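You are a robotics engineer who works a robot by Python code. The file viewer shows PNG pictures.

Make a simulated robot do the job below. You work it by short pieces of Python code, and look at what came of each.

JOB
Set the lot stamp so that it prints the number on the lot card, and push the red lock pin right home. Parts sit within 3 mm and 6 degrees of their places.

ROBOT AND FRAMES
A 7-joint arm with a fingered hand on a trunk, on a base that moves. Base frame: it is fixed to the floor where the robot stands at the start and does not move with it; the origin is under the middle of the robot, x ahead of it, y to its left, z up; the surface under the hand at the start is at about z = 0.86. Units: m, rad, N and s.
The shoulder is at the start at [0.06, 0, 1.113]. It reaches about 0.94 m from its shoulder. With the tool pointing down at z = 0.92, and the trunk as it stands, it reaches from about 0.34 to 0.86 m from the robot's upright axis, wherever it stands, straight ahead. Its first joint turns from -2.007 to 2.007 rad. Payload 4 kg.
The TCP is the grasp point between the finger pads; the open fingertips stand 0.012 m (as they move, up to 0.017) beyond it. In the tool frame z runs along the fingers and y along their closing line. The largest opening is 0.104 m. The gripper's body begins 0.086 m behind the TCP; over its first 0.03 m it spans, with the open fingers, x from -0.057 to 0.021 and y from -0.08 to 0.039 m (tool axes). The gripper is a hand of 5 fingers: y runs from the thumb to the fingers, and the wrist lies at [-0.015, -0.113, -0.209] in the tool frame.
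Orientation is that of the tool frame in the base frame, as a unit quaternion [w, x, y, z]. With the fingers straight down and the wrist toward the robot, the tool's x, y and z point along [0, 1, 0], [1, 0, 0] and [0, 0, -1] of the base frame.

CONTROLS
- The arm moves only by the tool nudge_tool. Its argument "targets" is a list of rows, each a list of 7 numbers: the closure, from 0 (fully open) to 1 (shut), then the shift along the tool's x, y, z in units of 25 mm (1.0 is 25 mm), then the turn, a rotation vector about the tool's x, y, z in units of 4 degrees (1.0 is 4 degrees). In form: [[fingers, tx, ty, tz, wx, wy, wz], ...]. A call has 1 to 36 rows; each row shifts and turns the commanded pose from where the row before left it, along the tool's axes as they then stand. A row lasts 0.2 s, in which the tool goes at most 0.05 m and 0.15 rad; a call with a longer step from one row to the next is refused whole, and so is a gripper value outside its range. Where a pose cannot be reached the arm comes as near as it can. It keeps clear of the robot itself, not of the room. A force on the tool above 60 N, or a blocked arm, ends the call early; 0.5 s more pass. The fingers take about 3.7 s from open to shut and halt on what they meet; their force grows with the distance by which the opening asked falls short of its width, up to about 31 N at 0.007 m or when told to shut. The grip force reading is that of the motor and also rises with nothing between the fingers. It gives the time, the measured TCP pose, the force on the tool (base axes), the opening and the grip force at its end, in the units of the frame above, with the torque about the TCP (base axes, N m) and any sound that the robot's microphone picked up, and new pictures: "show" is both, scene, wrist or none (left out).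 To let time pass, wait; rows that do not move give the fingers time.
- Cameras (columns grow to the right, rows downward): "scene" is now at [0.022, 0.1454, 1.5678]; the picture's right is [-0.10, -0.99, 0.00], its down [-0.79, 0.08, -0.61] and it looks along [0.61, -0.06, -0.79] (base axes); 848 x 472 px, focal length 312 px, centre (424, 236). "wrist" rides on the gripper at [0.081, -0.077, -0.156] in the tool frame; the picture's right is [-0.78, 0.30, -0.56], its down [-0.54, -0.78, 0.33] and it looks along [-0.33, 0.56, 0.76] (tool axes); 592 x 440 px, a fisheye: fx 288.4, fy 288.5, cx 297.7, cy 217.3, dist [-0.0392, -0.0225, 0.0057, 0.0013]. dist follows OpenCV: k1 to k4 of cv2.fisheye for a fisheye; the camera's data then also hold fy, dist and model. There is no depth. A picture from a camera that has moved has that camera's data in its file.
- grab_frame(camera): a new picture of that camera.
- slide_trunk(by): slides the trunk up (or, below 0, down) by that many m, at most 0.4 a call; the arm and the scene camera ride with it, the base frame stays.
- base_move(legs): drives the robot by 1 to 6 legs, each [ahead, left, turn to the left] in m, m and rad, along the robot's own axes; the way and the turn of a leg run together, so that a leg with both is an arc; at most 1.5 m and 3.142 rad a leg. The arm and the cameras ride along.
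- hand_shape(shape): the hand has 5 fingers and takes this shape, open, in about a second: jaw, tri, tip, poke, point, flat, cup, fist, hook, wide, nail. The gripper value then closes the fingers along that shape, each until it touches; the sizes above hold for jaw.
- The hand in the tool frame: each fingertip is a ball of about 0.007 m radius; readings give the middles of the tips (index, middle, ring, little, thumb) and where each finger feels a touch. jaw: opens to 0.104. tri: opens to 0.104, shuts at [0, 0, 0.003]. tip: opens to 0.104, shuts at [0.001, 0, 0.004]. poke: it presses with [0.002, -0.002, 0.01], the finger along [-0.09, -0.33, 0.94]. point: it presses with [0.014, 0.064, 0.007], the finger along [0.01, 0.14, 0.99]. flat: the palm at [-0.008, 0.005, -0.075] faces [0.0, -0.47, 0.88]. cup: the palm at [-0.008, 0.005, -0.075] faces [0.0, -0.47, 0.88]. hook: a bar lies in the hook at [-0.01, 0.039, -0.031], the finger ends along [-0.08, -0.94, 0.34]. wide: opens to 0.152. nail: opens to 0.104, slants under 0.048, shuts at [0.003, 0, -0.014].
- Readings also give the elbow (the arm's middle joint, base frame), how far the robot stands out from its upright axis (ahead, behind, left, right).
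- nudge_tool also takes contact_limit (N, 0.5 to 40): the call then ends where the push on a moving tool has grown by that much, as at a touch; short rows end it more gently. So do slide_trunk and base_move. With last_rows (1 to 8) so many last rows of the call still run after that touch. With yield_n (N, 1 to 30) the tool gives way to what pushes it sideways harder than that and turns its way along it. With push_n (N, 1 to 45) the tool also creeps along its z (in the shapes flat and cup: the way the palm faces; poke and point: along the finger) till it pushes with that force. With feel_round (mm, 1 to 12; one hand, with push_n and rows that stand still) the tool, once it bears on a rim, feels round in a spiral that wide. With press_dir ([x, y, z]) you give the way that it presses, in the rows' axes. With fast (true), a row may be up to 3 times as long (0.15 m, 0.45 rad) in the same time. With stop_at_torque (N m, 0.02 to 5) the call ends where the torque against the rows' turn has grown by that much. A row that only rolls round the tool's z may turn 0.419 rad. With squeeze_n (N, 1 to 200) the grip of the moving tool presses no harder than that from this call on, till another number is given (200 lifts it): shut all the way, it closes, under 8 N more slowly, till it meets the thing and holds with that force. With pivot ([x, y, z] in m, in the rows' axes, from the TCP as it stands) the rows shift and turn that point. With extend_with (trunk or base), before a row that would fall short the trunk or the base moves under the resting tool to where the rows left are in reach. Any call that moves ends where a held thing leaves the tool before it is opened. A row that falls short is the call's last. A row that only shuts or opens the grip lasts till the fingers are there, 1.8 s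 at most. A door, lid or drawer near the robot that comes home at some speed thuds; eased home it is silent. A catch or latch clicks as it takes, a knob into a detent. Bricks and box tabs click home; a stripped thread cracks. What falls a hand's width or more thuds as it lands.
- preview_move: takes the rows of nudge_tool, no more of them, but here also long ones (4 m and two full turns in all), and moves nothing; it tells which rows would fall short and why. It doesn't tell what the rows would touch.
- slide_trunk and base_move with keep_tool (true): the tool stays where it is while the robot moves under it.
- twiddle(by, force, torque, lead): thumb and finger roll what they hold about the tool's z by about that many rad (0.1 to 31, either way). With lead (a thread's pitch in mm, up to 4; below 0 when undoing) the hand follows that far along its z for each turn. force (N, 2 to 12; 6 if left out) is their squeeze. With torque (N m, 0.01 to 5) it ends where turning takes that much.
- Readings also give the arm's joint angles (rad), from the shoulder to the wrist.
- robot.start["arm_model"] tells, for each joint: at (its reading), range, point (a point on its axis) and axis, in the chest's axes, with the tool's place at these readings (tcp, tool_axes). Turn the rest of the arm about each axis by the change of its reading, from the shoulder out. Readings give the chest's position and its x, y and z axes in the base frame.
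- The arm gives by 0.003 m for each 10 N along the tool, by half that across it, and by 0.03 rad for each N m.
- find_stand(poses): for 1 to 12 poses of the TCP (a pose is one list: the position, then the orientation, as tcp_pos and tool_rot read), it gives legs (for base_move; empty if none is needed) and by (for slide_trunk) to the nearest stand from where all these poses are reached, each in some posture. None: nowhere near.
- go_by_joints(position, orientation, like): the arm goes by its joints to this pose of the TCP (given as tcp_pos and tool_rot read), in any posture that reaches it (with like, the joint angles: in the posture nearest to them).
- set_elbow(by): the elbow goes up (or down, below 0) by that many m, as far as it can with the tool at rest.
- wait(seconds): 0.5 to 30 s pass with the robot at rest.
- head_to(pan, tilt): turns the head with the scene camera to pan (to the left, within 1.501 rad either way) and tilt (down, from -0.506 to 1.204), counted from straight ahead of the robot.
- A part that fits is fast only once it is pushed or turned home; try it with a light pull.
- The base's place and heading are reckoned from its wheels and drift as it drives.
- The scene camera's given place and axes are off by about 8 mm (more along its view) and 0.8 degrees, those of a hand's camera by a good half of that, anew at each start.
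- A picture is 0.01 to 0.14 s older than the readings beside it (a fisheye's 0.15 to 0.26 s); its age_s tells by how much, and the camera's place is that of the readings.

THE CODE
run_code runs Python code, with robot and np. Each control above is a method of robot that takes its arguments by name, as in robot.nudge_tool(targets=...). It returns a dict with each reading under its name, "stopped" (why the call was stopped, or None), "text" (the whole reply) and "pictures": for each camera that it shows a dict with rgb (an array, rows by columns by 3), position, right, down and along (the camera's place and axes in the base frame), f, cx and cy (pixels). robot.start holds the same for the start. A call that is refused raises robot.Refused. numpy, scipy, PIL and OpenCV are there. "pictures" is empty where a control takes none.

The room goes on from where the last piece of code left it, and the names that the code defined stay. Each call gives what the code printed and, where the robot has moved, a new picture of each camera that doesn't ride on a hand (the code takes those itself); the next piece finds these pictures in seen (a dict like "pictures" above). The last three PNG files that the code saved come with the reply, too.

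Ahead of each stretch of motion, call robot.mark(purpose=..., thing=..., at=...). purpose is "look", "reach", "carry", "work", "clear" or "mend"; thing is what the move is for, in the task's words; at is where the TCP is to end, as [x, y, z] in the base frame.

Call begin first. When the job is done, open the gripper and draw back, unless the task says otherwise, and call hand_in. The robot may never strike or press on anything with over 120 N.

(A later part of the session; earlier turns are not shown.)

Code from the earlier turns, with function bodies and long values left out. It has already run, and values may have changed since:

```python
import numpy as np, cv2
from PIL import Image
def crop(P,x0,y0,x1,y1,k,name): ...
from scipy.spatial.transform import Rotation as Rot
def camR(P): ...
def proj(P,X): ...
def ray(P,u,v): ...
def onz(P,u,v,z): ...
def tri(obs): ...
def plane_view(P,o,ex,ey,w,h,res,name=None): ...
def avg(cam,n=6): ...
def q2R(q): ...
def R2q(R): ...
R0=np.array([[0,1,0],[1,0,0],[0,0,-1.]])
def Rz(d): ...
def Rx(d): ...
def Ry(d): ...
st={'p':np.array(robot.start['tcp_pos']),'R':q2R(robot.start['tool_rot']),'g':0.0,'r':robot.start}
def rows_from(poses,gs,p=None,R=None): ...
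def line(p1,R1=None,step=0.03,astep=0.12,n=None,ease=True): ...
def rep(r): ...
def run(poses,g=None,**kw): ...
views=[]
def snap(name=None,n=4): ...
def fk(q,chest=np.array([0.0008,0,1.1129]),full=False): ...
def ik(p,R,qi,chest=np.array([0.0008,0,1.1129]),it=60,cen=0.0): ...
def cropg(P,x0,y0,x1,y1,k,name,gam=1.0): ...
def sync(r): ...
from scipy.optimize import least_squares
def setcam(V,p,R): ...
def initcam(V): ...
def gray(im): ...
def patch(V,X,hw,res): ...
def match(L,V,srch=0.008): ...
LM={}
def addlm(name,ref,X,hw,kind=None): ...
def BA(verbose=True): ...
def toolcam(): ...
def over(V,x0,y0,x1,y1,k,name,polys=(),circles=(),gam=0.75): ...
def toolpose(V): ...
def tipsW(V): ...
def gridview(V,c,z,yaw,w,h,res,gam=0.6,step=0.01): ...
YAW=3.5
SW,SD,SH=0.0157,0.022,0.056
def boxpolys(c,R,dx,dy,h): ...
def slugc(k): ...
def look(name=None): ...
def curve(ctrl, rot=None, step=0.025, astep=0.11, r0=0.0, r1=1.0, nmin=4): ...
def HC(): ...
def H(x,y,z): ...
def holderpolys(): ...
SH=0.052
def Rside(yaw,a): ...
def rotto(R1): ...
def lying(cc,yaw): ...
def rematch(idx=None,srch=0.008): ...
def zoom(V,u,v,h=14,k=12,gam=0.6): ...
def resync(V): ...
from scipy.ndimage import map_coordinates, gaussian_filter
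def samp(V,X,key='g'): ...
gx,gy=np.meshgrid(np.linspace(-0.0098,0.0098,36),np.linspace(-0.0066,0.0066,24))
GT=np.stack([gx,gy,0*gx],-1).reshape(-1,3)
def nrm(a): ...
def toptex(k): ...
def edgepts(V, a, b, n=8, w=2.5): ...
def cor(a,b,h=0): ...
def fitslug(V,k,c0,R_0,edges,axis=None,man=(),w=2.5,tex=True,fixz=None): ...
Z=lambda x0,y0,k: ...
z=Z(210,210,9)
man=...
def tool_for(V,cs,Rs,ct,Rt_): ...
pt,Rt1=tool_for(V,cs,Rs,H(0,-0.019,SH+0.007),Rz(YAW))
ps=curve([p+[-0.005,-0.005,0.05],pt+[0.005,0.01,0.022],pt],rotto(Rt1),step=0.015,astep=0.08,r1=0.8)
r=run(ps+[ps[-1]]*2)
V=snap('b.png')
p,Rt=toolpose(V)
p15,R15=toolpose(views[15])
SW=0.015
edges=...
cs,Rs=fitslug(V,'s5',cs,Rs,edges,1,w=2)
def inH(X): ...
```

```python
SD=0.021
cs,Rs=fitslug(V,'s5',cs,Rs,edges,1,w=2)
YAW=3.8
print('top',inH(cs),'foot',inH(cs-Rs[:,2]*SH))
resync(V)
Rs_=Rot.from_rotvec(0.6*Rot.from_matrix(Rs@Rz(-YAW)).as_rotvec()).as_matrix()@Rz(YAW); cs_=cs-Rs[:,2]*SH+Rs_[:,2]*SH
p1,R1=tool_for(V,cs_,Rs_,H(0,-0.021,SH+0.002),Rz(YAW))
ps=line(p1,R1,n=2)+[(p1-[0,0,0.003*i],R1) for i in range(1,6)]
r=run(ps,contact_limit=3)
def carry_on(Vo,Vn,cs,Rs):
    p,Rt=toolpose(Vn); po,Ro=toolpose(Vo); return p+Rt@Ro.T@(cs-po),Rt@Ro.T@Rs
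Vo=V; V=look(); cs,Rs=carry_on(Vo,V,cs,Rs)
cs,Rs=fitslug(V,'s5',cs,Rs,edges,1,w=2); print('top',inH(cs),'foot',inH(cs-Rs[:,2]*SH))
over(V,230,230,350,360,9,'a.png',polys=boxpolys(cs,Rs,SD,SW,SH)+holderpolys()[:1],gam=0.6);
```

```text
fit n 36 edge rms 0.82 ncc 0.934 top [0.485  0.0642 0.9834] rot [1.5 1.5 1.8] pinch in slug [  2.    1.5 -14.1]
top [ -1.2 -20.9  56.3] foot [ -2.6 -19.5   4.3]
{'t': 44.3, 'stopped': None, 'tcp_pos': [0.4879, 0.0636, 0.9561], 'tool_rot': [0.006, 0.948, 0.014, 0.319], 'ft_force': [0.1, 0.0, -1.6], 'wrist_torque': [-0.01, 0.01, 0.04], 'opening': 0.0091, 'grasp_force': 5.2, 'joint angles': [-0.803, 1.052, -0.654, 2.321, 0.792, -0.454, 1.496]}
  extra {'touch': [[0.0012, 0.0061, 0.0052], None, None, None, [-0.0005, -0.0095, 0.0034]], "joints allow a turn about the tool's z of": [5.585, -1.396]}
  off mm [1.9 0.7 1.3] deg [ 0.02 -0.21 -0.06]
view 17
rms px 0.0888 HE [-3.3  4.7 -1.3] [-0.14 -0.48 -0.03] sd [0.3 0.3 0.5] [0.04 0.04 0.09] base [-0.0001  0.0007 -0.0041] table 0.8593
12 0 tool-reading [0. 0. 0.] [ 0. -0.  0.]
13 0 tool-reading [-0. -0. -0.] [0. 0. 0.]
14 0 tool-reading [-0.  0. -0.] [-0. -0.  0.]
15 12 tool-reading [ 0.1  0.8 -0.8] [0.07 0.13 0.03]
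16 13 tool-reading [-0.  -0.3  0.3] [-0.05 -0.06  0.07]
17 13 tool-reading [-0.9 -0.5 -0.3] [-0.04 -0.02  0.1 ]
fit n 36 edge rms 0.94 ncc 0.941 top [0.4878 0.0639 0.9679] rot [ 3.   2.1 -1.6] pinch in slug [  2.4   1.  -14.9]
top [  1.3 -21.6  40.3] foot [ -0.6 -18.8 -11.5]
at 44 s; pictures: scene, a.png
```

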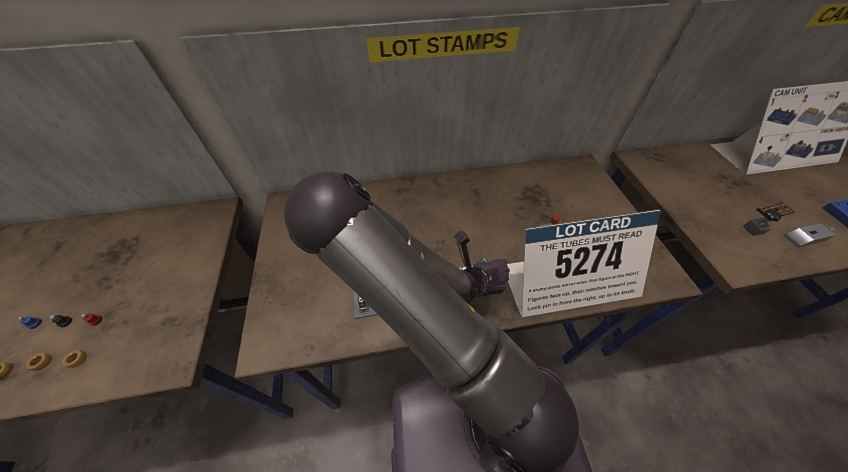

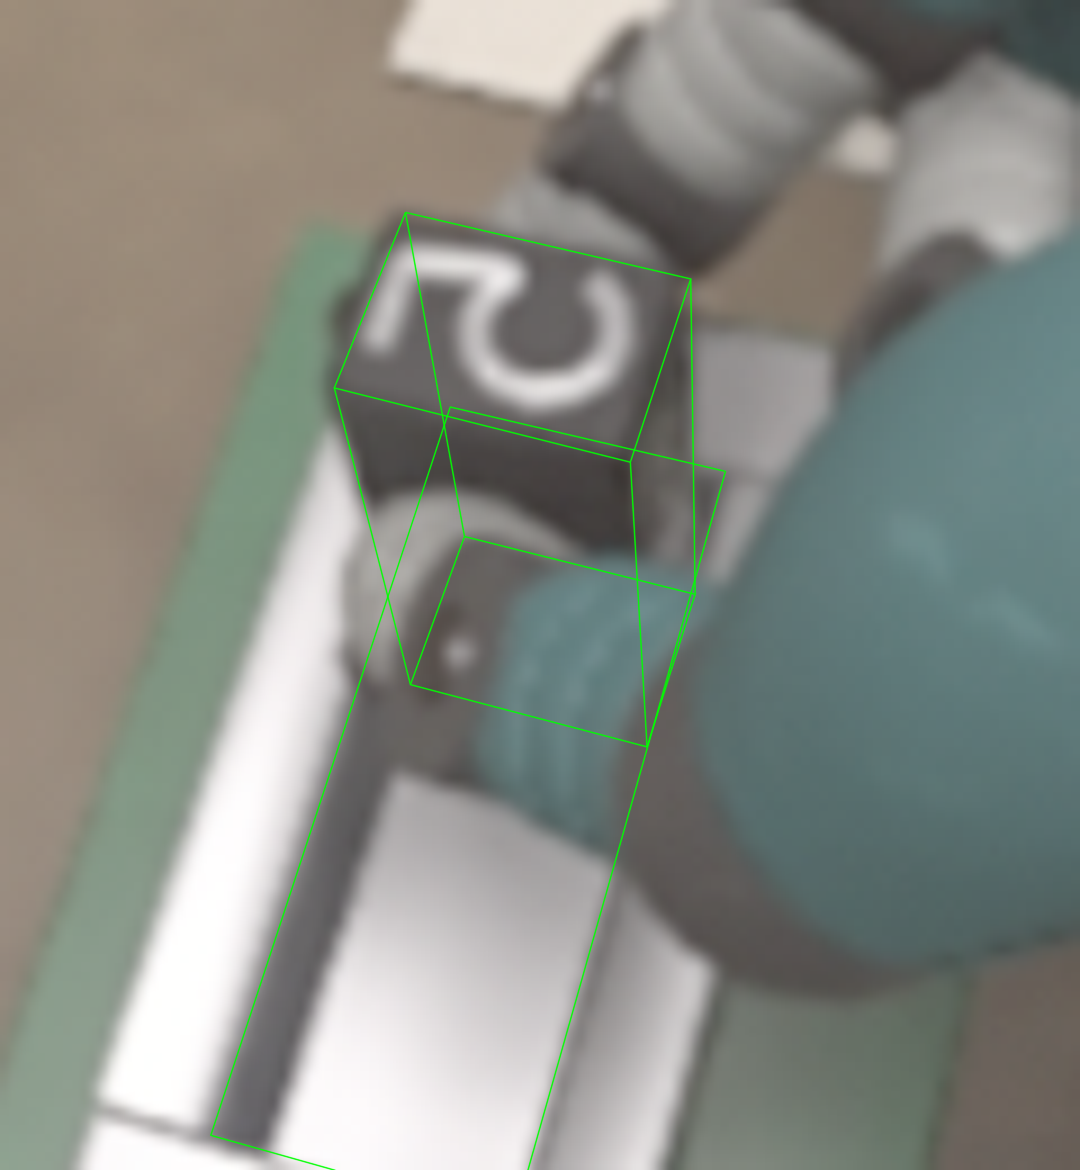

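```python
resync(V); p=st['p']; Hd=lambda x,y,z:Rz(YAW)@np.array([x,y,z])
ps=[(p+Hd(*d),st['R']) for d in[(-0.0005,-0.0015,-0.004),(-0.001,-0.003,-0.008),(-0.001,-0.0042,-0.011),(-0.001,-0.005,-0.013),(-0.001,-0.005,-0.0145)]]
r=run(ps+[ps[-1]]*3,contact_limit=3)
Vo=V; V=look(); cs,Rs=carry_on(Vo,V,cs,Rs)
edges=[(cor(1,-.8),cor(1,-.1)),(cor(.85,-1),cor(-.6,-1)),(cor(1,1,0.005),cor(1,1,0.015)),(cor(-1,.7),cor(-1,-.6)),(cor(-1,-1,0.012),cor(-1,-1,0.022)),(cor(-.8,1),cor(.8,1))]
cs,Rs=fitslug(V,'s5',cs,Rs,edges,1,w=2); print('top',inH(cs),'foot',inH(cs-Rs[:,2]*SH))
over(V,230,230,350,360,9,'a.png',polys=boxpolys(cs,Rs,SD,SW,SH)+holderpolys()[:1],gam=0.6);
```

```text
{'t': 46.1, 'stopped': None, 'tcp_pos': [0.485, 0.0579, 0.9411], 'tool_rot': [0.006, 0.948, 0.014, 0.319], 'ft_force': [0.1, 1.0, -1.4], 'wrist_torque': [-0.02, -0.01, 0.02], 'opening': 0.0091, 'grasp_force': 5.7, 'joint angles': [-0.757, 1.093, -0.613, 2.306, 0.771, -0.499, 1.531]}
  extra {'mean force': [0.24, 0.44, -1.16], 'touch': [[0.0013, 0.0055, 0.0037], None, None, None, [-0.0003, -0.0104, 0.0031]], "joints allow a turn about the tool's z of": [5.585, -1.396]}
  off mm [-1.3 -0.1 -0.2] deg [ 0.04  0.02 -0.1 ]
view 18
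rms px 0.0888 HE [-3.3  4.7 -1.3] [-0.13 -0.48 -0.03] sd [0.3 0.3 0.5] [0.04 0.04 0.09] base [-0.      0.0007 -0.0039] table 0.8593
13 0 tool-reading [-0.  0.  0.] [ 0. -0. -0.]
14 0 tool-reading [-0.  0. -0.] [ 0.  0. -0.]
15 12 tool-reading [ 0.1  0.7 -0.7] [0.07 0.14 0.02]
16 13 tool-reading [-0.2 -0.4  0.3] [-0.05 -0.05  0.05]
17 13 tool-reading [-1.  -0.6 -0.2] [-0.04 -0.01  0.08]
18 12 tool-reading [ 0.4  0.3 -0.4] [-0.02 -0.03  0.1 ]
fit n 36 edge rms 0.84 ncc 0.922 top [0.486  0.0587 0.9517] rot [ 7.   1.  -5.6] pinch in slug [  2.2   0.4 -13.9]
top [ -0.7 -26.5  24.3] foot [ -1.3 -20.1 -27.3]
at 46 s; pictures: scene, a.png
```

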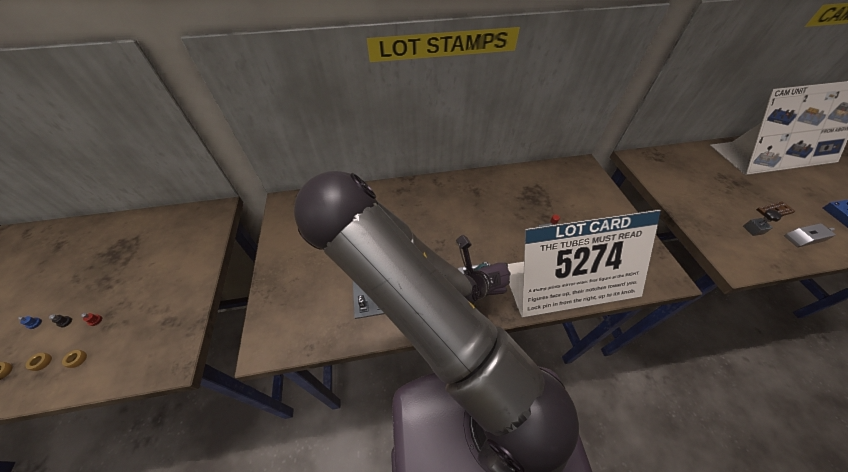

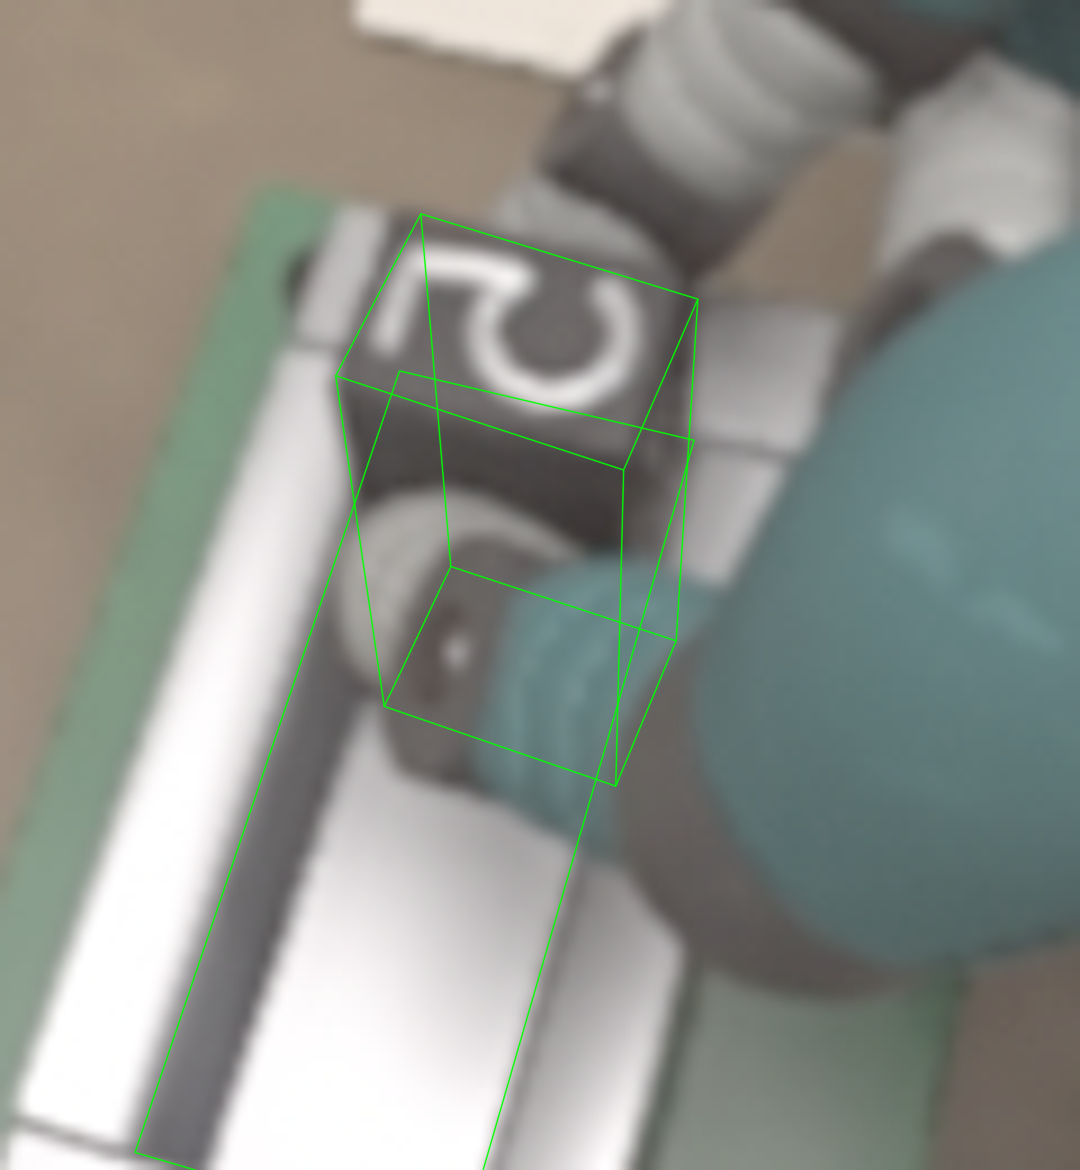

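```python
p=st['p']
ps=[(p+Hd(0,0,-0.001),st['R']),(p+Hd(0,0,-0.002),st['R'])]
r=run(ps+[ps[-1]]*3,contact_limit=3)
```

```text
{'t': 47.3, 'stopped': None, 'tcp_pos': [0.4854, 0.059, 0.9409], 'tool_rot': [0.007, 0.948, 0.014, 0.319], 'ft_force': [0.4, -0.6, 0.9], 'wrist_torque': [-0.02, -0.03, -0.03], 'opening': 0.0091, 'grasp_force': 4.9, 'joint angles': [-0.757, 1.098, -0.609, 2.304, 0.773, -0.501, 1.531]}
  extra {'mean force': [0.88, -0.06, -0.06], 'touch': [[-0.0011, 0.0077, 0.0066], None, None, None, [-0.0003, -0.0098, 0.0029]], "joints allow a turn about the tool's z of": [5.585, -1.396]}
  off mm [-0.9  1.   1.6] deg [-0.07  0.01 -0.14]
at 47 s; pictures: scene
```

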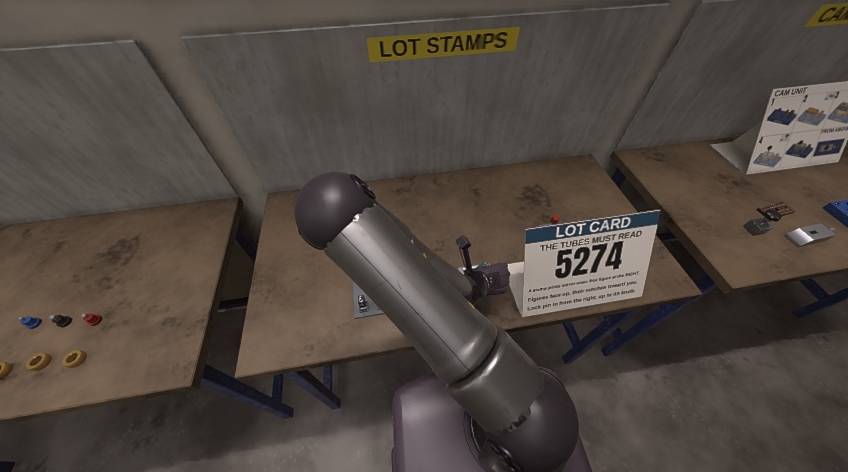

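```python
p=st['p']
robot.mark(purpose='clear',thing='type slug 5',at=list(map(float,p+[0,0.003,0.045])))
r=run([(p,st['R'])]*2,g=0.68); print(r['fingertips'])
r=run(line(p+[0,0.003,0.045],n=5))
V=look()
cs=H(0,-0.0255,0.0255); Rs=Rz(YAW)
over(V,230,230,350,360,9,'a.png',polys=boxpolys(cs,Rs,SD,SW,SH)+holderpolys()[:1],gam=0.6);
ch=np.array(r['chest position'])
def simik(poses,q=None,cen=0.05,every=3):
    q=np.array(st['r']['joint angles']) if q is None else q
    for i,(a,b) in enumerate(poses):
        q,e=ik(a,b,q,ch,it=25,cen=cen)
        if i%every==0 or i==len(poses)-1: print(i,q.round(2),round(e,4),fk(q,ch,True)[2][3].round(2))
    return q
for k in('s2','s4'):
  for sgn in(-1,1):
    print(k,sgn); simik([(slugc(k)-[0,0,0.01],Rz(YAW+sgn*a)@R0) for a in range(0,181,15)],np.array([-0.5,0.7,0,2,0,0,0.]),every=100)
Rb=Rz(YAW+180)@R0
ps=curve([slugc('s2')+[0,0,0.08],slugc('s2')+[0,0,0.02]],rotto(Rb))
print(robot.preview_move(targets=rows_from(ps+[(slugc('s2')-[0,0,0.012],Rb)],[0.6]*40))['text'])
```

```text
{'t': 48.8, 'stopped': None, 'tcp_pos': [0.4853, 0.059, 0.9407], 'tool_rot': [0.006, 0.948, 0.014, 0.319], 'ft_force': [-0.4, -0.4, 0.8], 'wrist_torque': [-0.01, 0.01, 0.0], 'opening': 0.0347, 'grasp_force': 0.2, 'joint angles': [-0.757, 1.098, -0.609, 2.304, 0.773, -0.499, 1.531]}
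  extra {'mean force': [0.19, 0.08, 0.29], "joints allow a turn about the tool's z of": [5.585, -1.396]}
  off mm [-1.   1.   1.4] deg [ 0.04  0.02 -0.1 ]
[[-0.0002, 0.0242, 0.0035], [-0.0075, -0.0036, -0.048], [-0.0249, -0.0073, -0.056], [-0.0371, -0.0076, -0.0619], [-0.0011, -0.0233, 0.0024]]
{'t': 50.3, 'stopped': None, 'tcp_pos': [0.4866, 0.0604, 0.9832], 'tool_rot': [0.006, 0.948, 0.014, 0.319], 'ft_force': [0.0, 0.4, 0.2], 'wrist_torque': [0.02, -0.04, 0.02], 'opening': 0.0344, 'grasp_force': 0.1, 'joint angles': [-0.838, 0.96, -0.724, 2.356, 0.796, -0.408, 1.426]}
  extra {"joints allow a turn about the tool's z of": [5.061, -1.745]}
  off mm [ 0.3 -0.6 -1.1] deg [ 0.04  0.02 -0.1 ]
view 19
rms px 0.0882 HE [-3.3  4.7 -1.4] [-0.12 -0.48 -0.03] sd [0.3 0.3 0.5] [0.04 0.04 0.08] base [-0.      0.0006 -0.0038] table 0.8594
14 0 tool-reading [-0.  0.  0.] [ 0. -0. -0.]
15 12 tool-reading [ 0.2  0.6 -0.7] [0.06 0.14 0.01]
16 13 tool-reading [-0.1 -0.4  0.4] [-0.05 -0.05  0.04]
17 13 tool-reading [-1.  -0.7 -0.2] [-0.05 -0.01  0.07]
18 12 tool-reading [ 0.4  0.2 -0.3] [-0.03 -0.03  0.09]
19 13 tool-reading [-0.2  0.3 -0.2] [0.02 0.01 0.08]
s2 -1
0 [-0.56  0.84 -0.18  2.3   0.21 -0.6   0.21] 0.0 [0.32 0.28 1.47]
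12 [ 0.17  1.18  0.68  1.54  2.67 -1.28  0.6 ] 0.0 [0.41 0.09 1.37]
s2 1
0 [-0.56  0.84 -0.18  2.3   0.21 -0.6   0.21] 0.0 [0.32 0.28 1.47]
12 [-0.6   1.08 -0.42  1.54 -2.63 -1.29 -0.13] 0.0 [0.35 0.31 1.4 ]
s4 -1
0 [-0.86  0.94 -0.36  1.94  0.37 -0.25  0.27] 0.0 [0.28 0.36 1.44]
12 [-0.88  1.51 -1.06  1.03  1.15  1.81  3.  ] 0.0024 [0.32 0.41 1.26]
s4 1
0 [-0.86  0.94 -0.36  1.94  0.37 -0.25  0.27] 0.0 [0.28 0.36 1.44]
12 [ 0.07  1.6   1.24  1.03 -0.94  1.7  -2.31] 0.0 [0.44 0.12 1.22]
every row is in reach
fingertips at the last pose, as now bent (base frame): [[0.426, 0.262, 0.904], [0.454, 0.272, 0.956], [0.456, 0.289, 0.964], [0.456, 0.301, 0.97], [0.474, 0.265, 0.905]]
at 50 s; pictures: scene, a.png
```

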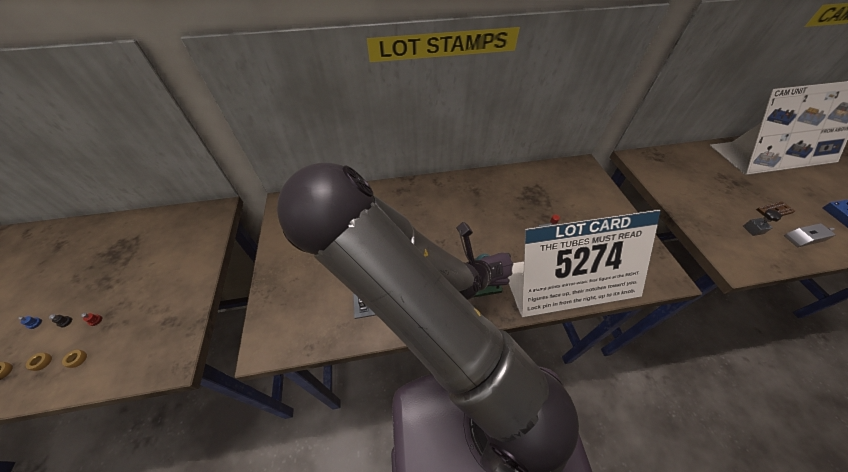

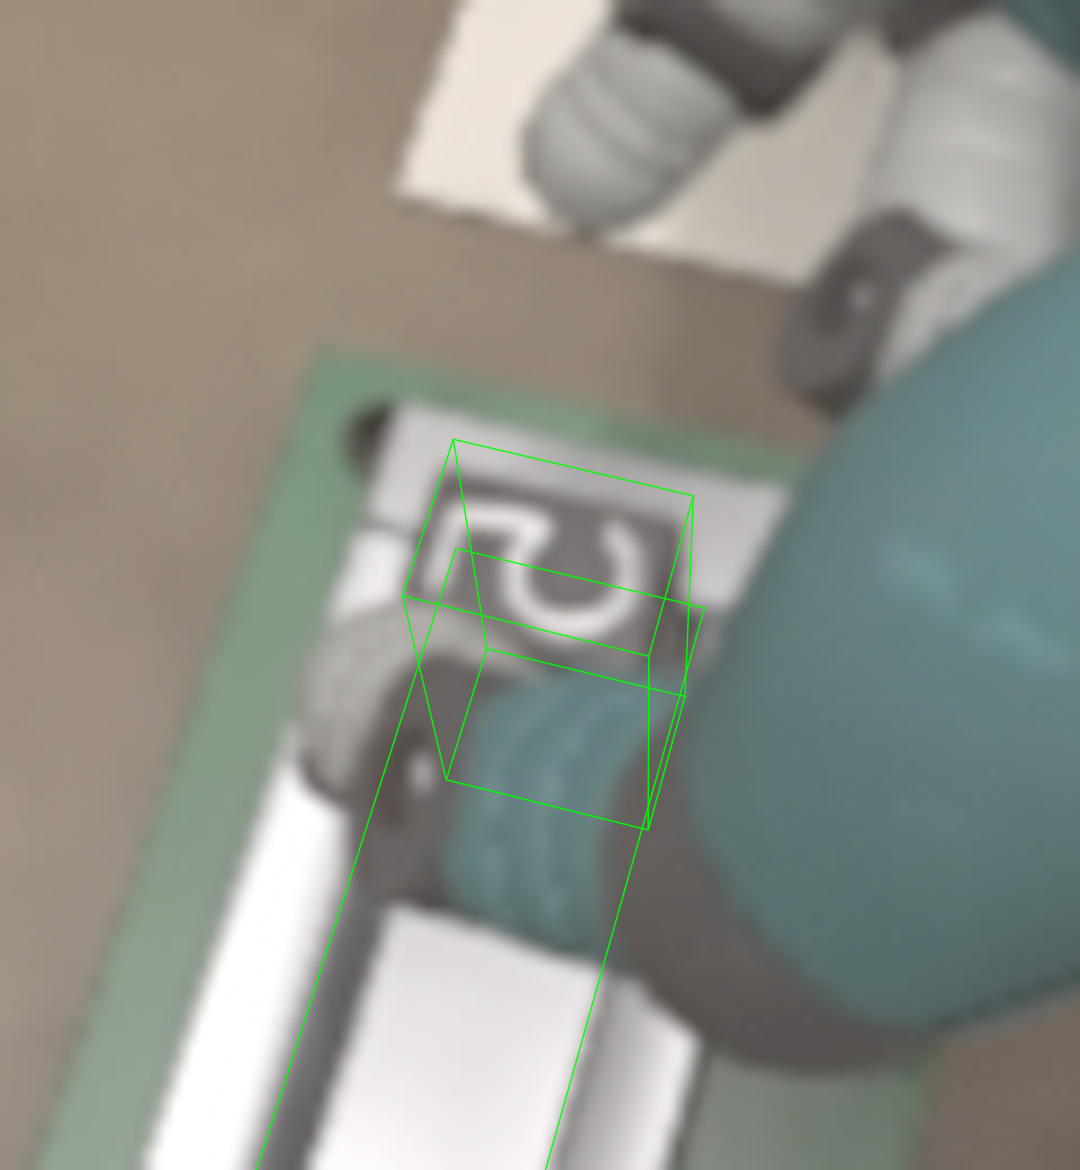

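```python
addlm('p5',19,onz(V,230+545/9-.5,230+570/9-.5,HC()[2]+0.025),0.008); LM['p5']['first']=19; LM['p5']['obs'][19]=LM['p5']['uv']
robot.mark(purpose='reach',thing='type slug 2',at=list(map(float,slugc('s2')-[0,0,0.012])))
r=run(ps,g=0.62)
V=look('b.png')
over(V,200,200,360,360,7,'a.png',polys=boxpolys(slugc('s2'),Rz(YAW),SD,SW,SH),circles=[(t,0.007) for t in tipsW(V)],gam=0.6);
print(LM['p5']['obs'],inH(LM['p5']['X']),toolpose(V)[0],slugc('s2'))
```

```text
{'t': 54.8, 'stopped': None, 'tcp_pos': [0.4497, 0.2633, 0.9406], 'tool_rot': [0.0, 0.731, -0.683, -0.002], 'ft_force': [-0.7, -0.7, 0.7], 'wrist_torque': [0.01, 0.01, -0.02], 'opening': 0.0396, 'grasp_force': 0.1, 'joint angles': [-1.012, 1.414, -1.162, 1.569, 1.073, 1.731, 2.627]}
  extra {"joints allow a turn about the tool's z of": [0.524, -6.283]}
  off mm [-0.8  0.8  0.7] deg [0.16 0.17 0.09]
view 20
rms px 0.0922 HE [-3.2  4.5 -1.7] [-0.16 -0.44 -0.02] sd [0.3 0.3 0.4] [0.04 0.04 0.08] base [ 0.0002  0.0006 -0.0034] table 0.8594
15 12 tool-reading [ 0.2  0.7 -0.8] [0.09 0.14 0.01]
16 13 tool-reading [-0.2 -0.4  0.3] [-0.05 -0.04  0.04]
17 13 tool-reading [-1.  -0.7 -0.3] [-0.04  0.    0.07]
18 12 tool-reading [ 0.4  0.2 -0.4] [-0.02 -0.01  0.09]
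19 13 tool-reading [-0.2  0.3 -0.3] [0.03 0.02 0.07]
20 16 tool-reading [-0.1 -0.2  0.7] [-0.13  0.11  0.06]
{19: array([290.05555556, 292.83333333])} [ -0.3 -23.5  25.4] [0.4496174  0.26310083 0.94132414] [0.4505197  0.26268178 0.92009291]
at 55 s; pictures: scene, b.png, a.png
```

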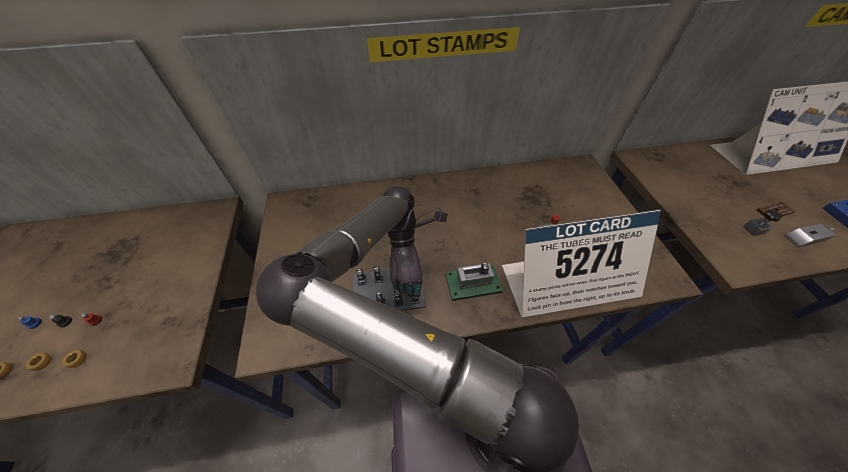

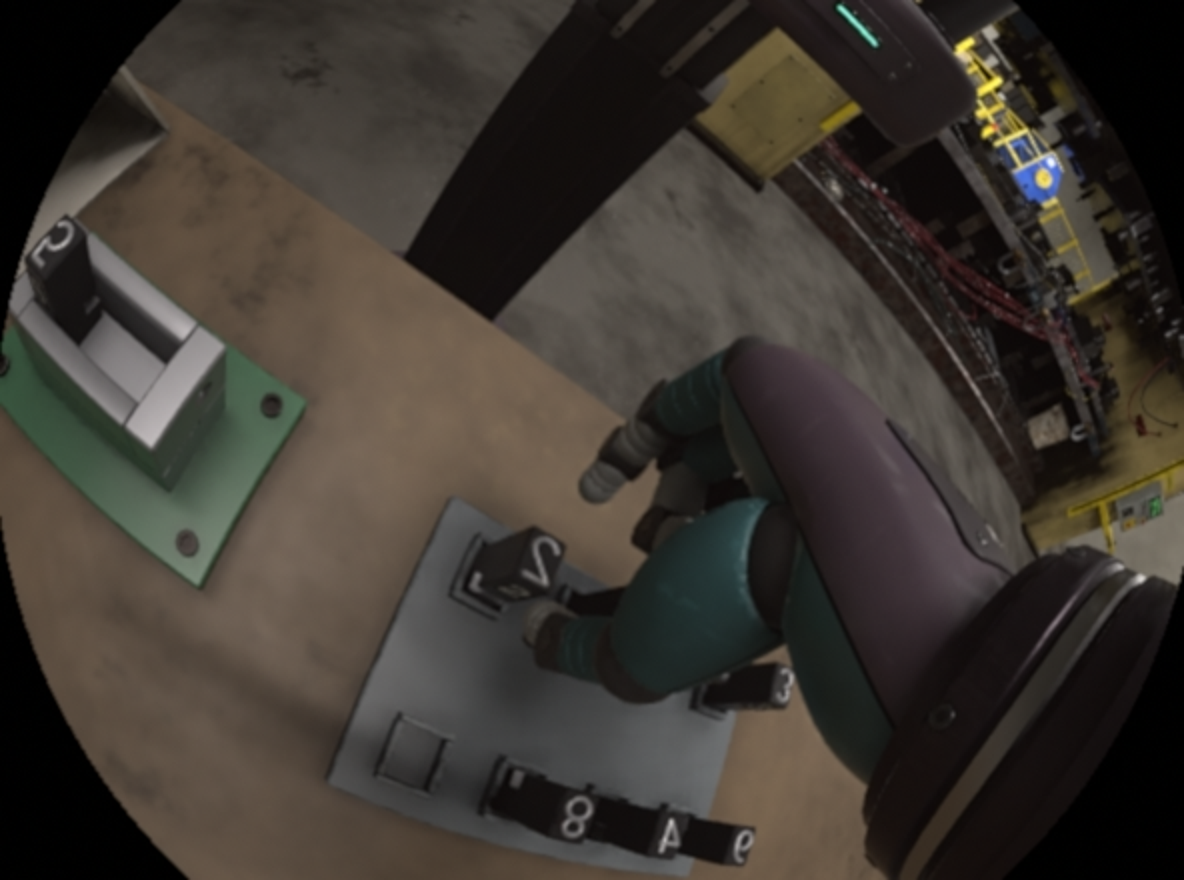

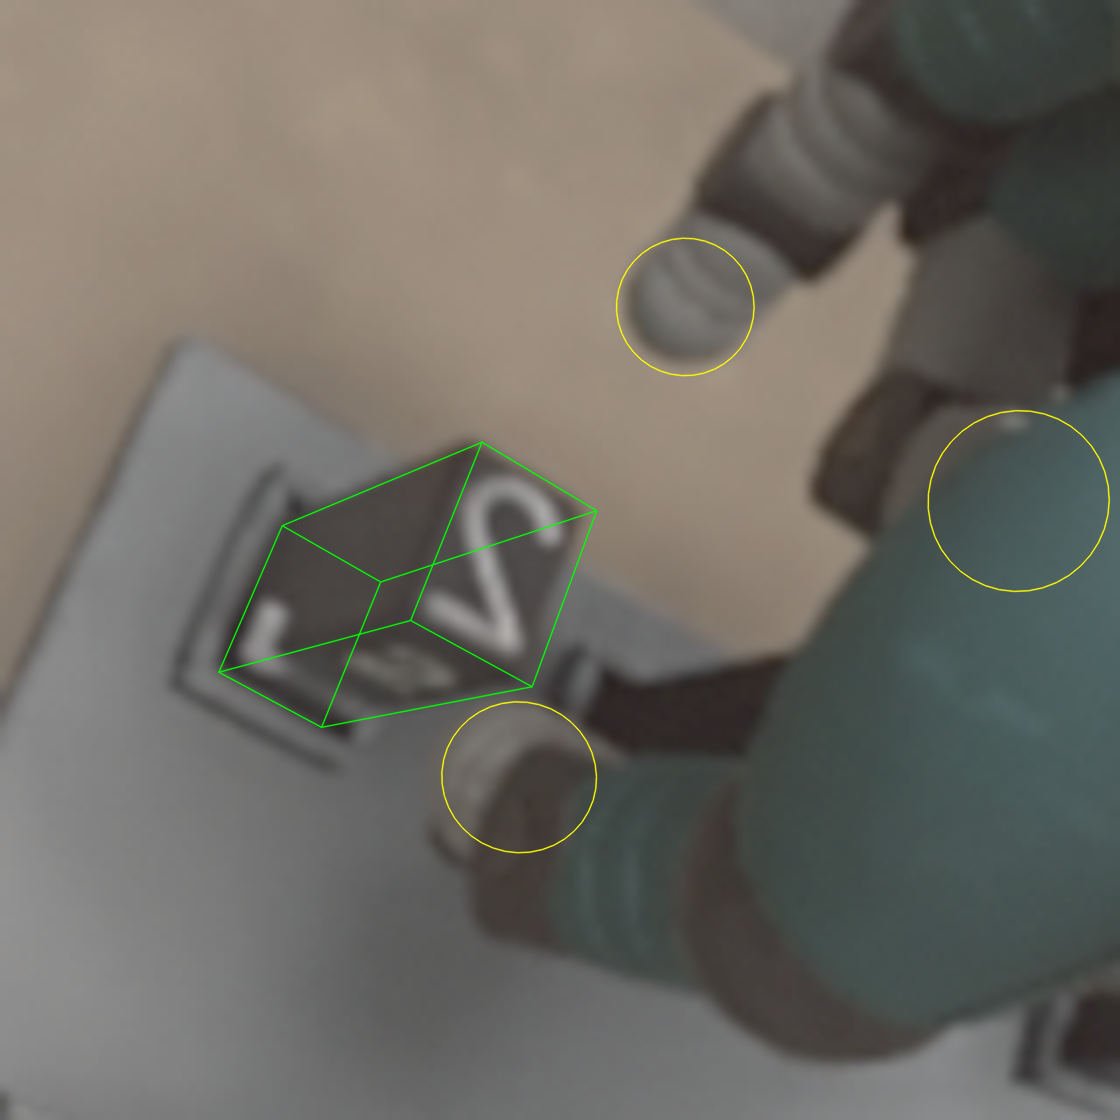

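```python
resync(V)
Rb=Rz(3.6+180)@R0
tp=slugc('s2')+[0,-0.0004,-0.011]+Rb@[0,0.0012,0]
r=run(line(tp,Rb,n=6))
LM['s2']['last']=len(views)-1
r=run([(st['p'],st['R'])]*12,g=1.0,squeeze_n=5); print(r['fingertips'])
V=look()
over(V,210,200,360,350,7,'a.png',polys=boxpolys(slugc('s2'),Rz(YAW),SD,SW,SH),circles=[(t,0.007) for t in tipsW(V)],gam=0.6);
print(toolpose(V)[0],tp)
over(views[20],0,95,130,235,8,'b.png',polys=boxpolys(H(0,-0.0235,0.025),Rz(YAW),SD,SW,SH)+holderpolys(),gam=0.6);
```

```text
{'t': 56.3, 'stopped': None, 'tcp_pos': [0.4497, 0.2633, 0.9099], 'tool_rot': [0.0, 0.728, -0.686, 0.0], 'ft_force': [-0.6, -0.4, -0.5], 'wrist_torque': [0.03, 0.02, 0.0], 'opening': 0.0396, 'grasp_force': 0.0, 'joint angles': [-1.0, 1.471, -1.127, 1.55, 1.124, 1.691, 2.637]}
  extra {"joints allow a turn about the tool's z of": [0.524, -6.283]}
  off mm [0.4 1.1 0.8] deg [ 0.  -0.  -0.2]
{'t': 59.9, 'stopped': None, 'tcp_pos': [0.4496, 0.2634, 0.9097], 'tool_rot': [0.0, 0.728, -0.686, 0.0], 'ft_force': [0.5, -0.5, 0.7], 'wrist_torque': [0.0, -0.01, 0.01], 'opening': 0.0192, 'grasp_force': 5.3, 'joint angles': [-1.0, 1.471, -1.127, 1.55, 1.126, 1.691, 2.637]}
  extra {'mean force': [0.16, -0.15, 0.24], 'touch': [[0.0004, 0.012, 0.0045], None, None, None, [0.0, -0.01, 0.0024]], "joints allow a turn about the tool's z of": [0.524, -6.283]}
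  off mm [0.3 1.2 0.6] deg [ 0.  -0.  -0.2]
[[-0.0003, 0.0171, 0.0038], [-0.0075, -0.0032, -0.057], [-0.0248, -0.006, -0.0642], [-0.0361, -0.0067, -0.0689], [0.0006, -0.0158, 0.0025]]
view 21
rms px 0.09300000000000001 HE [-3.2  4.5 -1.7] [-0.16 -0.44 -0.02] sd [0.2 0.2 0.4] [0.04 0.03 0.08] base [ 0.0002  0.0005 -0.0033] table 0.8595
16 13 tool-reading [-0.2 -0.3  0.3] [-0.04 -0.04  0.04]
17 13 tool-reading [-1.  -0.6 -0.3] [-0.03  0.    0.07]
18 12 tool-reading [ 0.4  0.3 -0.4] [-0.01 -0.02  0.09]
19 13 tool-reading [-0.3  0.4 -0.2] [0.03 0.02 0.08]
20 16 tool-reading [-0.2  0.1  0.9] [-0.14  0.12  0.08]
21 12 tool-reading [ 0.2 -0.7 -1.4] [0.01 0.01 0.01]
[0.4498032  0.26270485 0.9083214 ] [0.44932207 0.26220643 0.90909291]
at 60 s; pictures: scene, a.png, b.png
```

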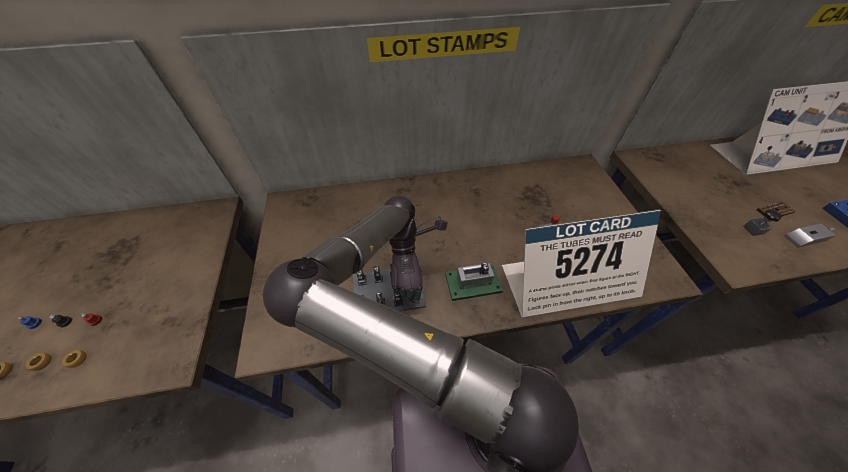

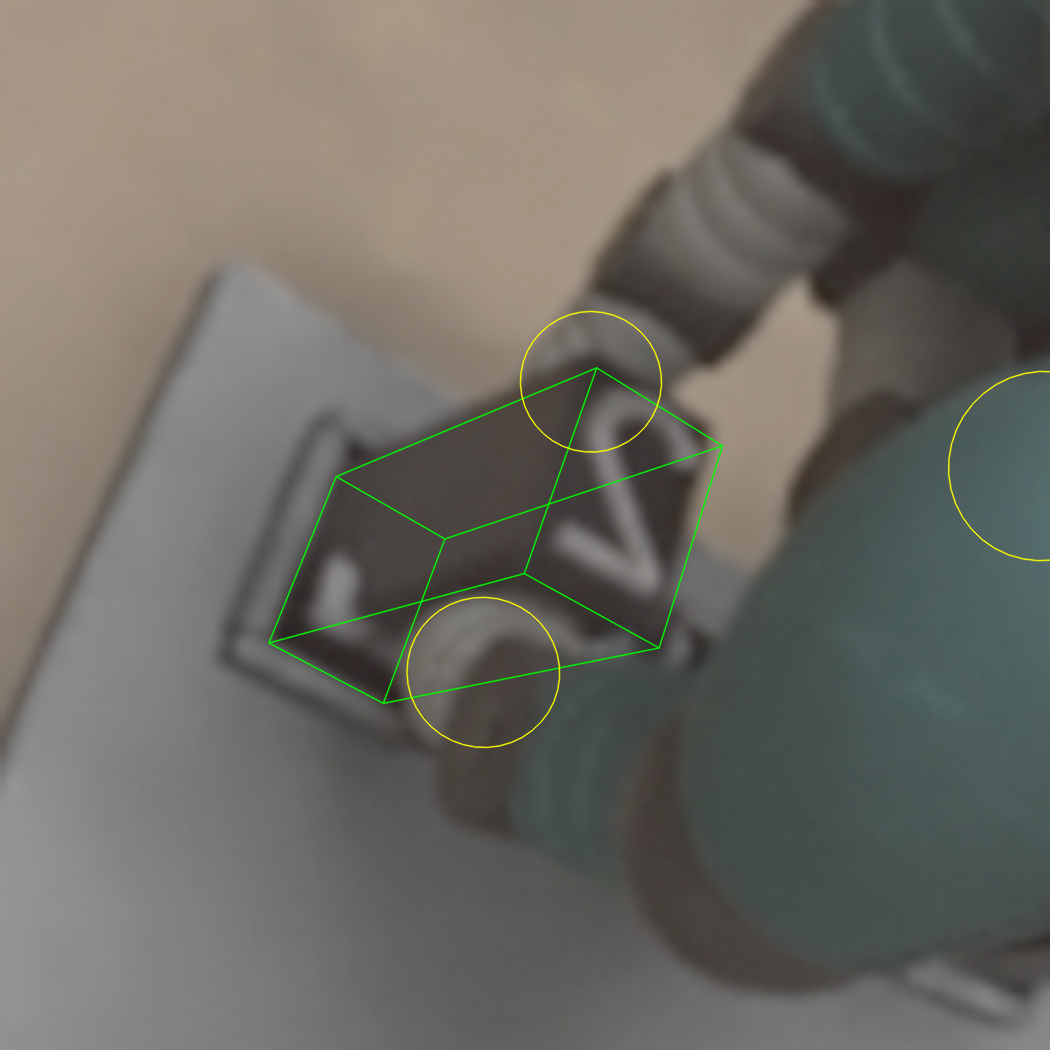

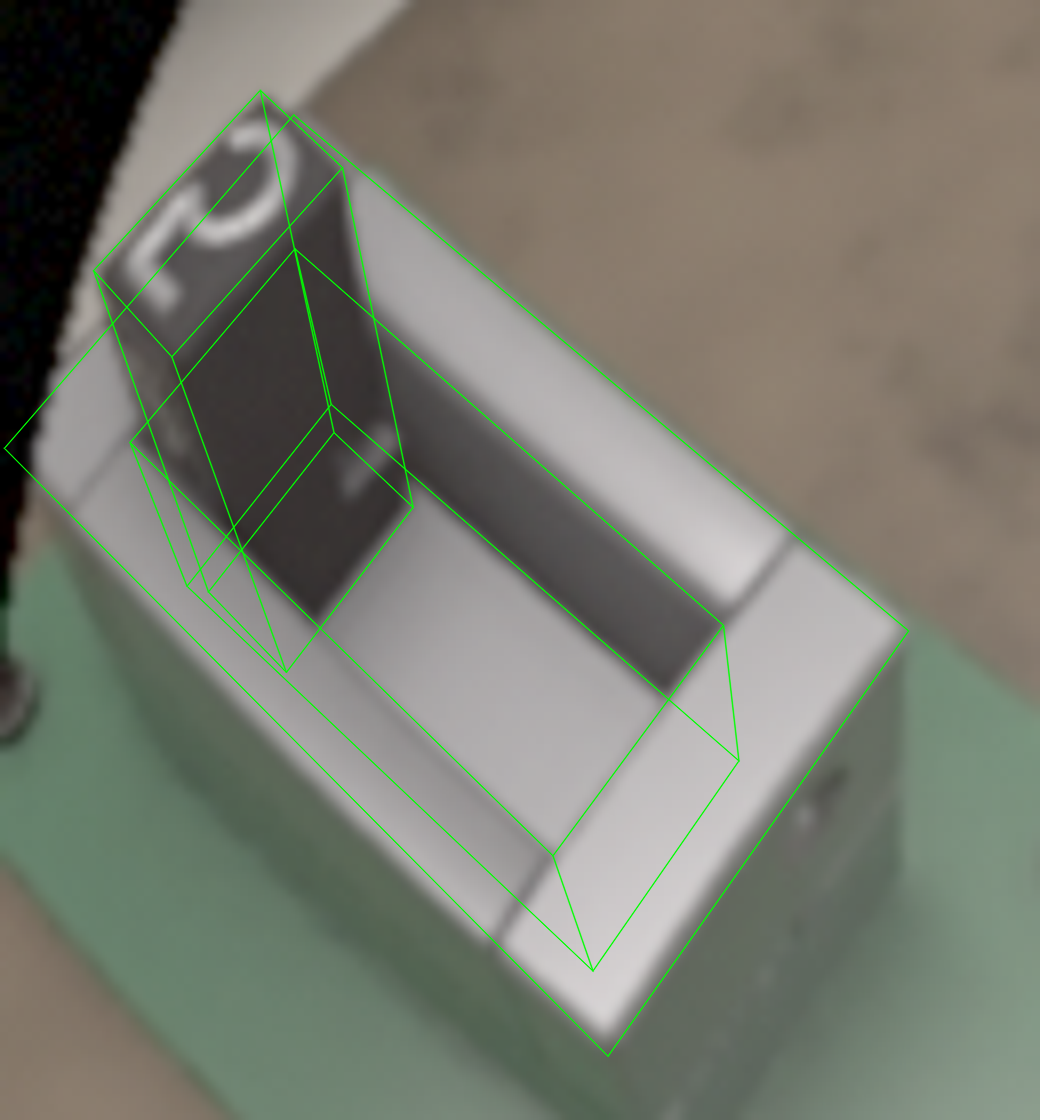

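```python
robot.mark(purpose='carry',thing='type slug 2',at=list(map(float,H(0,-0.008,0.014))))
r=run(line(st['p']+[0,0,0.012],n=5)); print(r['fingertips'])
Vo=V; V=look()
a=over(Vo,220,210,350,340,6,None,gam=0.6); b=over(V,220,210,350,340,6,None,gam=0.6)
Image.fromarray(np.hstack([a,b])).save('a.png')
```

```text
{'t': 61.3, 'stopped': None, 'tcp_pos': [0.4503, 0.2618, 0.9208], 'tool_rot': [0.0, 0.728, -0.686, 0.0], 'ft_force': [0.9, -0.3, -1.5], 'wrist_torque': [0.01, 0.03, -0.01], 'opening': 0.0191, 'grasp_force': 4.9, 'joint angles': [-1.004, 1.449, -1.138, 1.56, 1.107, 1.702, 2.634]}
  extra {'touch': [[0.0004, 0.0124, 0.0042], None, None, None, [0.0011, -0.0095, 0.0032]], "joints allow a turn about the tool's z of": [0.524, -6.283]}
  off mm [ 1.  -0.4 -0.3] deg [ 0.  -0.  -0.2]
[[-0.0003, 0.0171, 0.0038], [-0.0075, -0.0032, -0.057], [-0.0248, -0.006, -0.0642], [-0.0361, -0.0067, -0.0689], [0.0006, -0.0158, 0.0025]]
view 22
rms px 0.0946 HE [-3.2  4.6 -1.6] [-0.15 -0.43  0.01] sd [0.2 0.2 0.4] [0.04 0.03 0.07] base [ 0.0002  0.0004 -0.0033] table 0.8596
17 13 tool-reading [-1.  -0.5 -0.2] [-0.03  0.    0.07]
18 12 tool-reading [ 0.4  0.4 -0.3] [-0.01 -0.02  0.09]
19 13 tool-reading [-0.3  0.5 -0.2] [0.03 0.02 0.07]
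20 16 tool-reading [0.  0.  1.2] [-0.14  0.11  0.09]
21 12 tool-reading [ 0.3 -0.8 -1.3] [0.   0.01 0.01]
22 14 tool-reading [-0.5  0.  -1.8] [ 0.01  0.03 -0.  ]
at 61 s; pictures: scene, a.png
```

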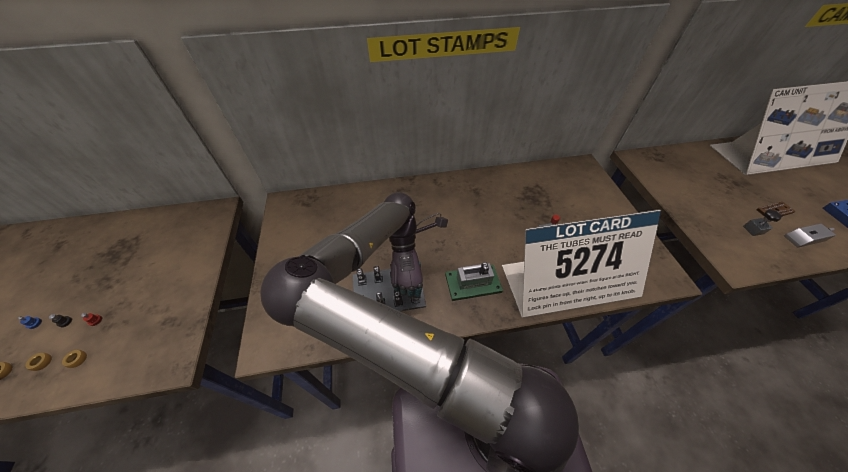

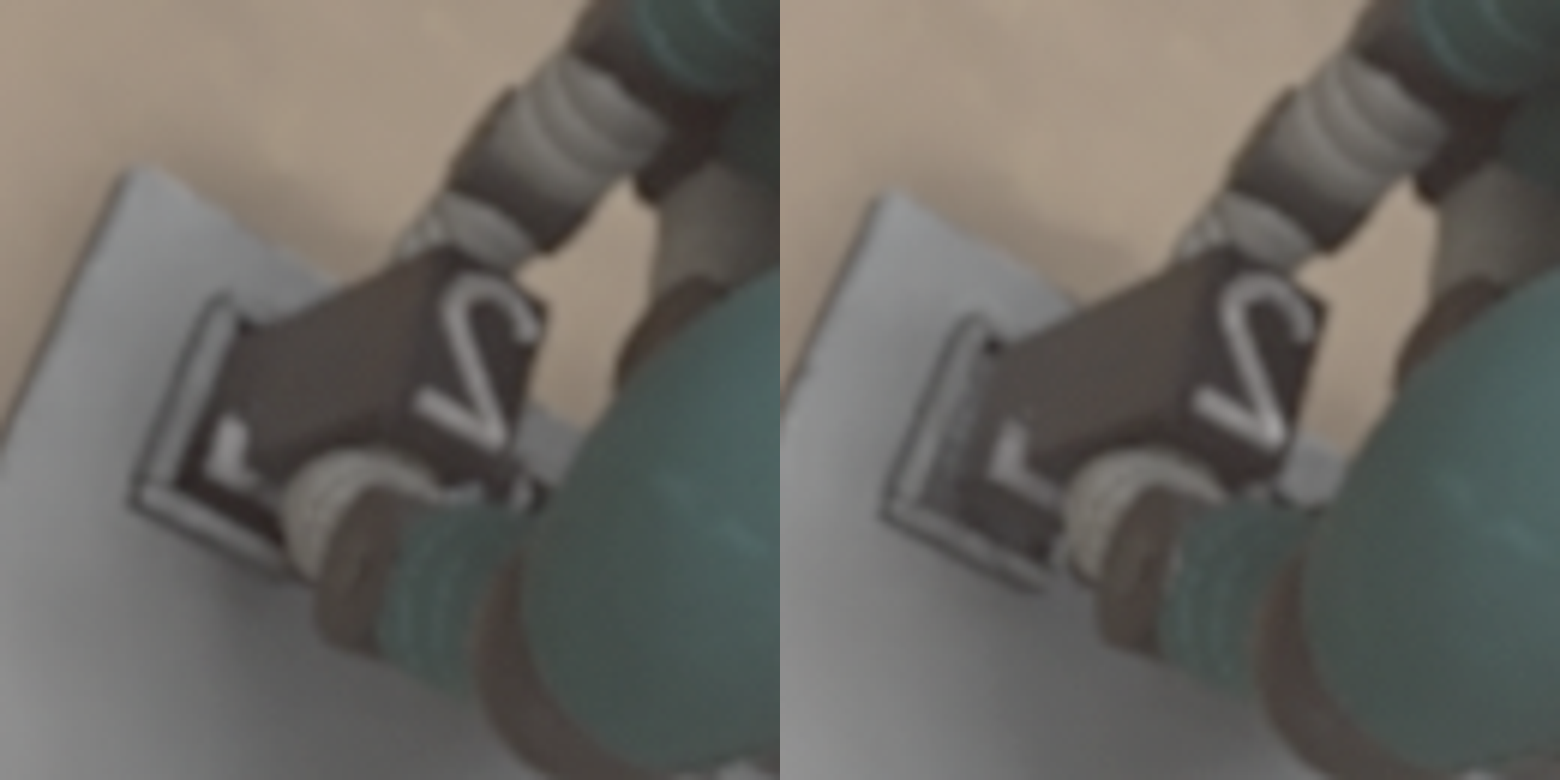

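```python
resync(V); p=st['p']; RG=Rz(YAW)@R0
tgt=H(-0.0005,0.0,SH-0.011+0.006)
ps=curve([p+[0,-0.01,0.06],tgt+[0,0.07,0.02],tgt+[0,0.005,0.015],tgt],[0,0,np.radians(180.3)],step=0.015,astep=0.115,r0=0.05,r1=0.8)
ps=ps[:-2]+[(ps[-2][0],RG),(tgt,RG)]
print(len(ps),np.array([a for a,b in ps]).round(3)[::3])
pv=robot.preview_move(targets=rows_from(ps,[1]*40)); print(pv['text'])
```

```text
34 [[0.45  0.261 0.923]
 [0.452 0.25  0.954]
 [0.457 0.232 0.975]
 [0.463 0.216 0.984]
 [0.469 0.199 0.987]
 [0.474 0.184 0.989]
 [0.478 0.17  0.991]
 [0.481 0.156 0.992]
 [0.483 0.142 0.992]
 [0.485 0.126 0.992]
 [0.485 0.102 0.988]
 [0.485 0.085 0.974]]
every row is in reach
fingertips at the last pose, as now bent (base frame): [[0.501, 0.087, 0.971], [0.482, 0.078, 1.032], [0.48, 0.061, 1.039], [0.48, 0.05, 1.044], [0.468, 0.085, 0.972]]
at 61 s; pictures: scene
```

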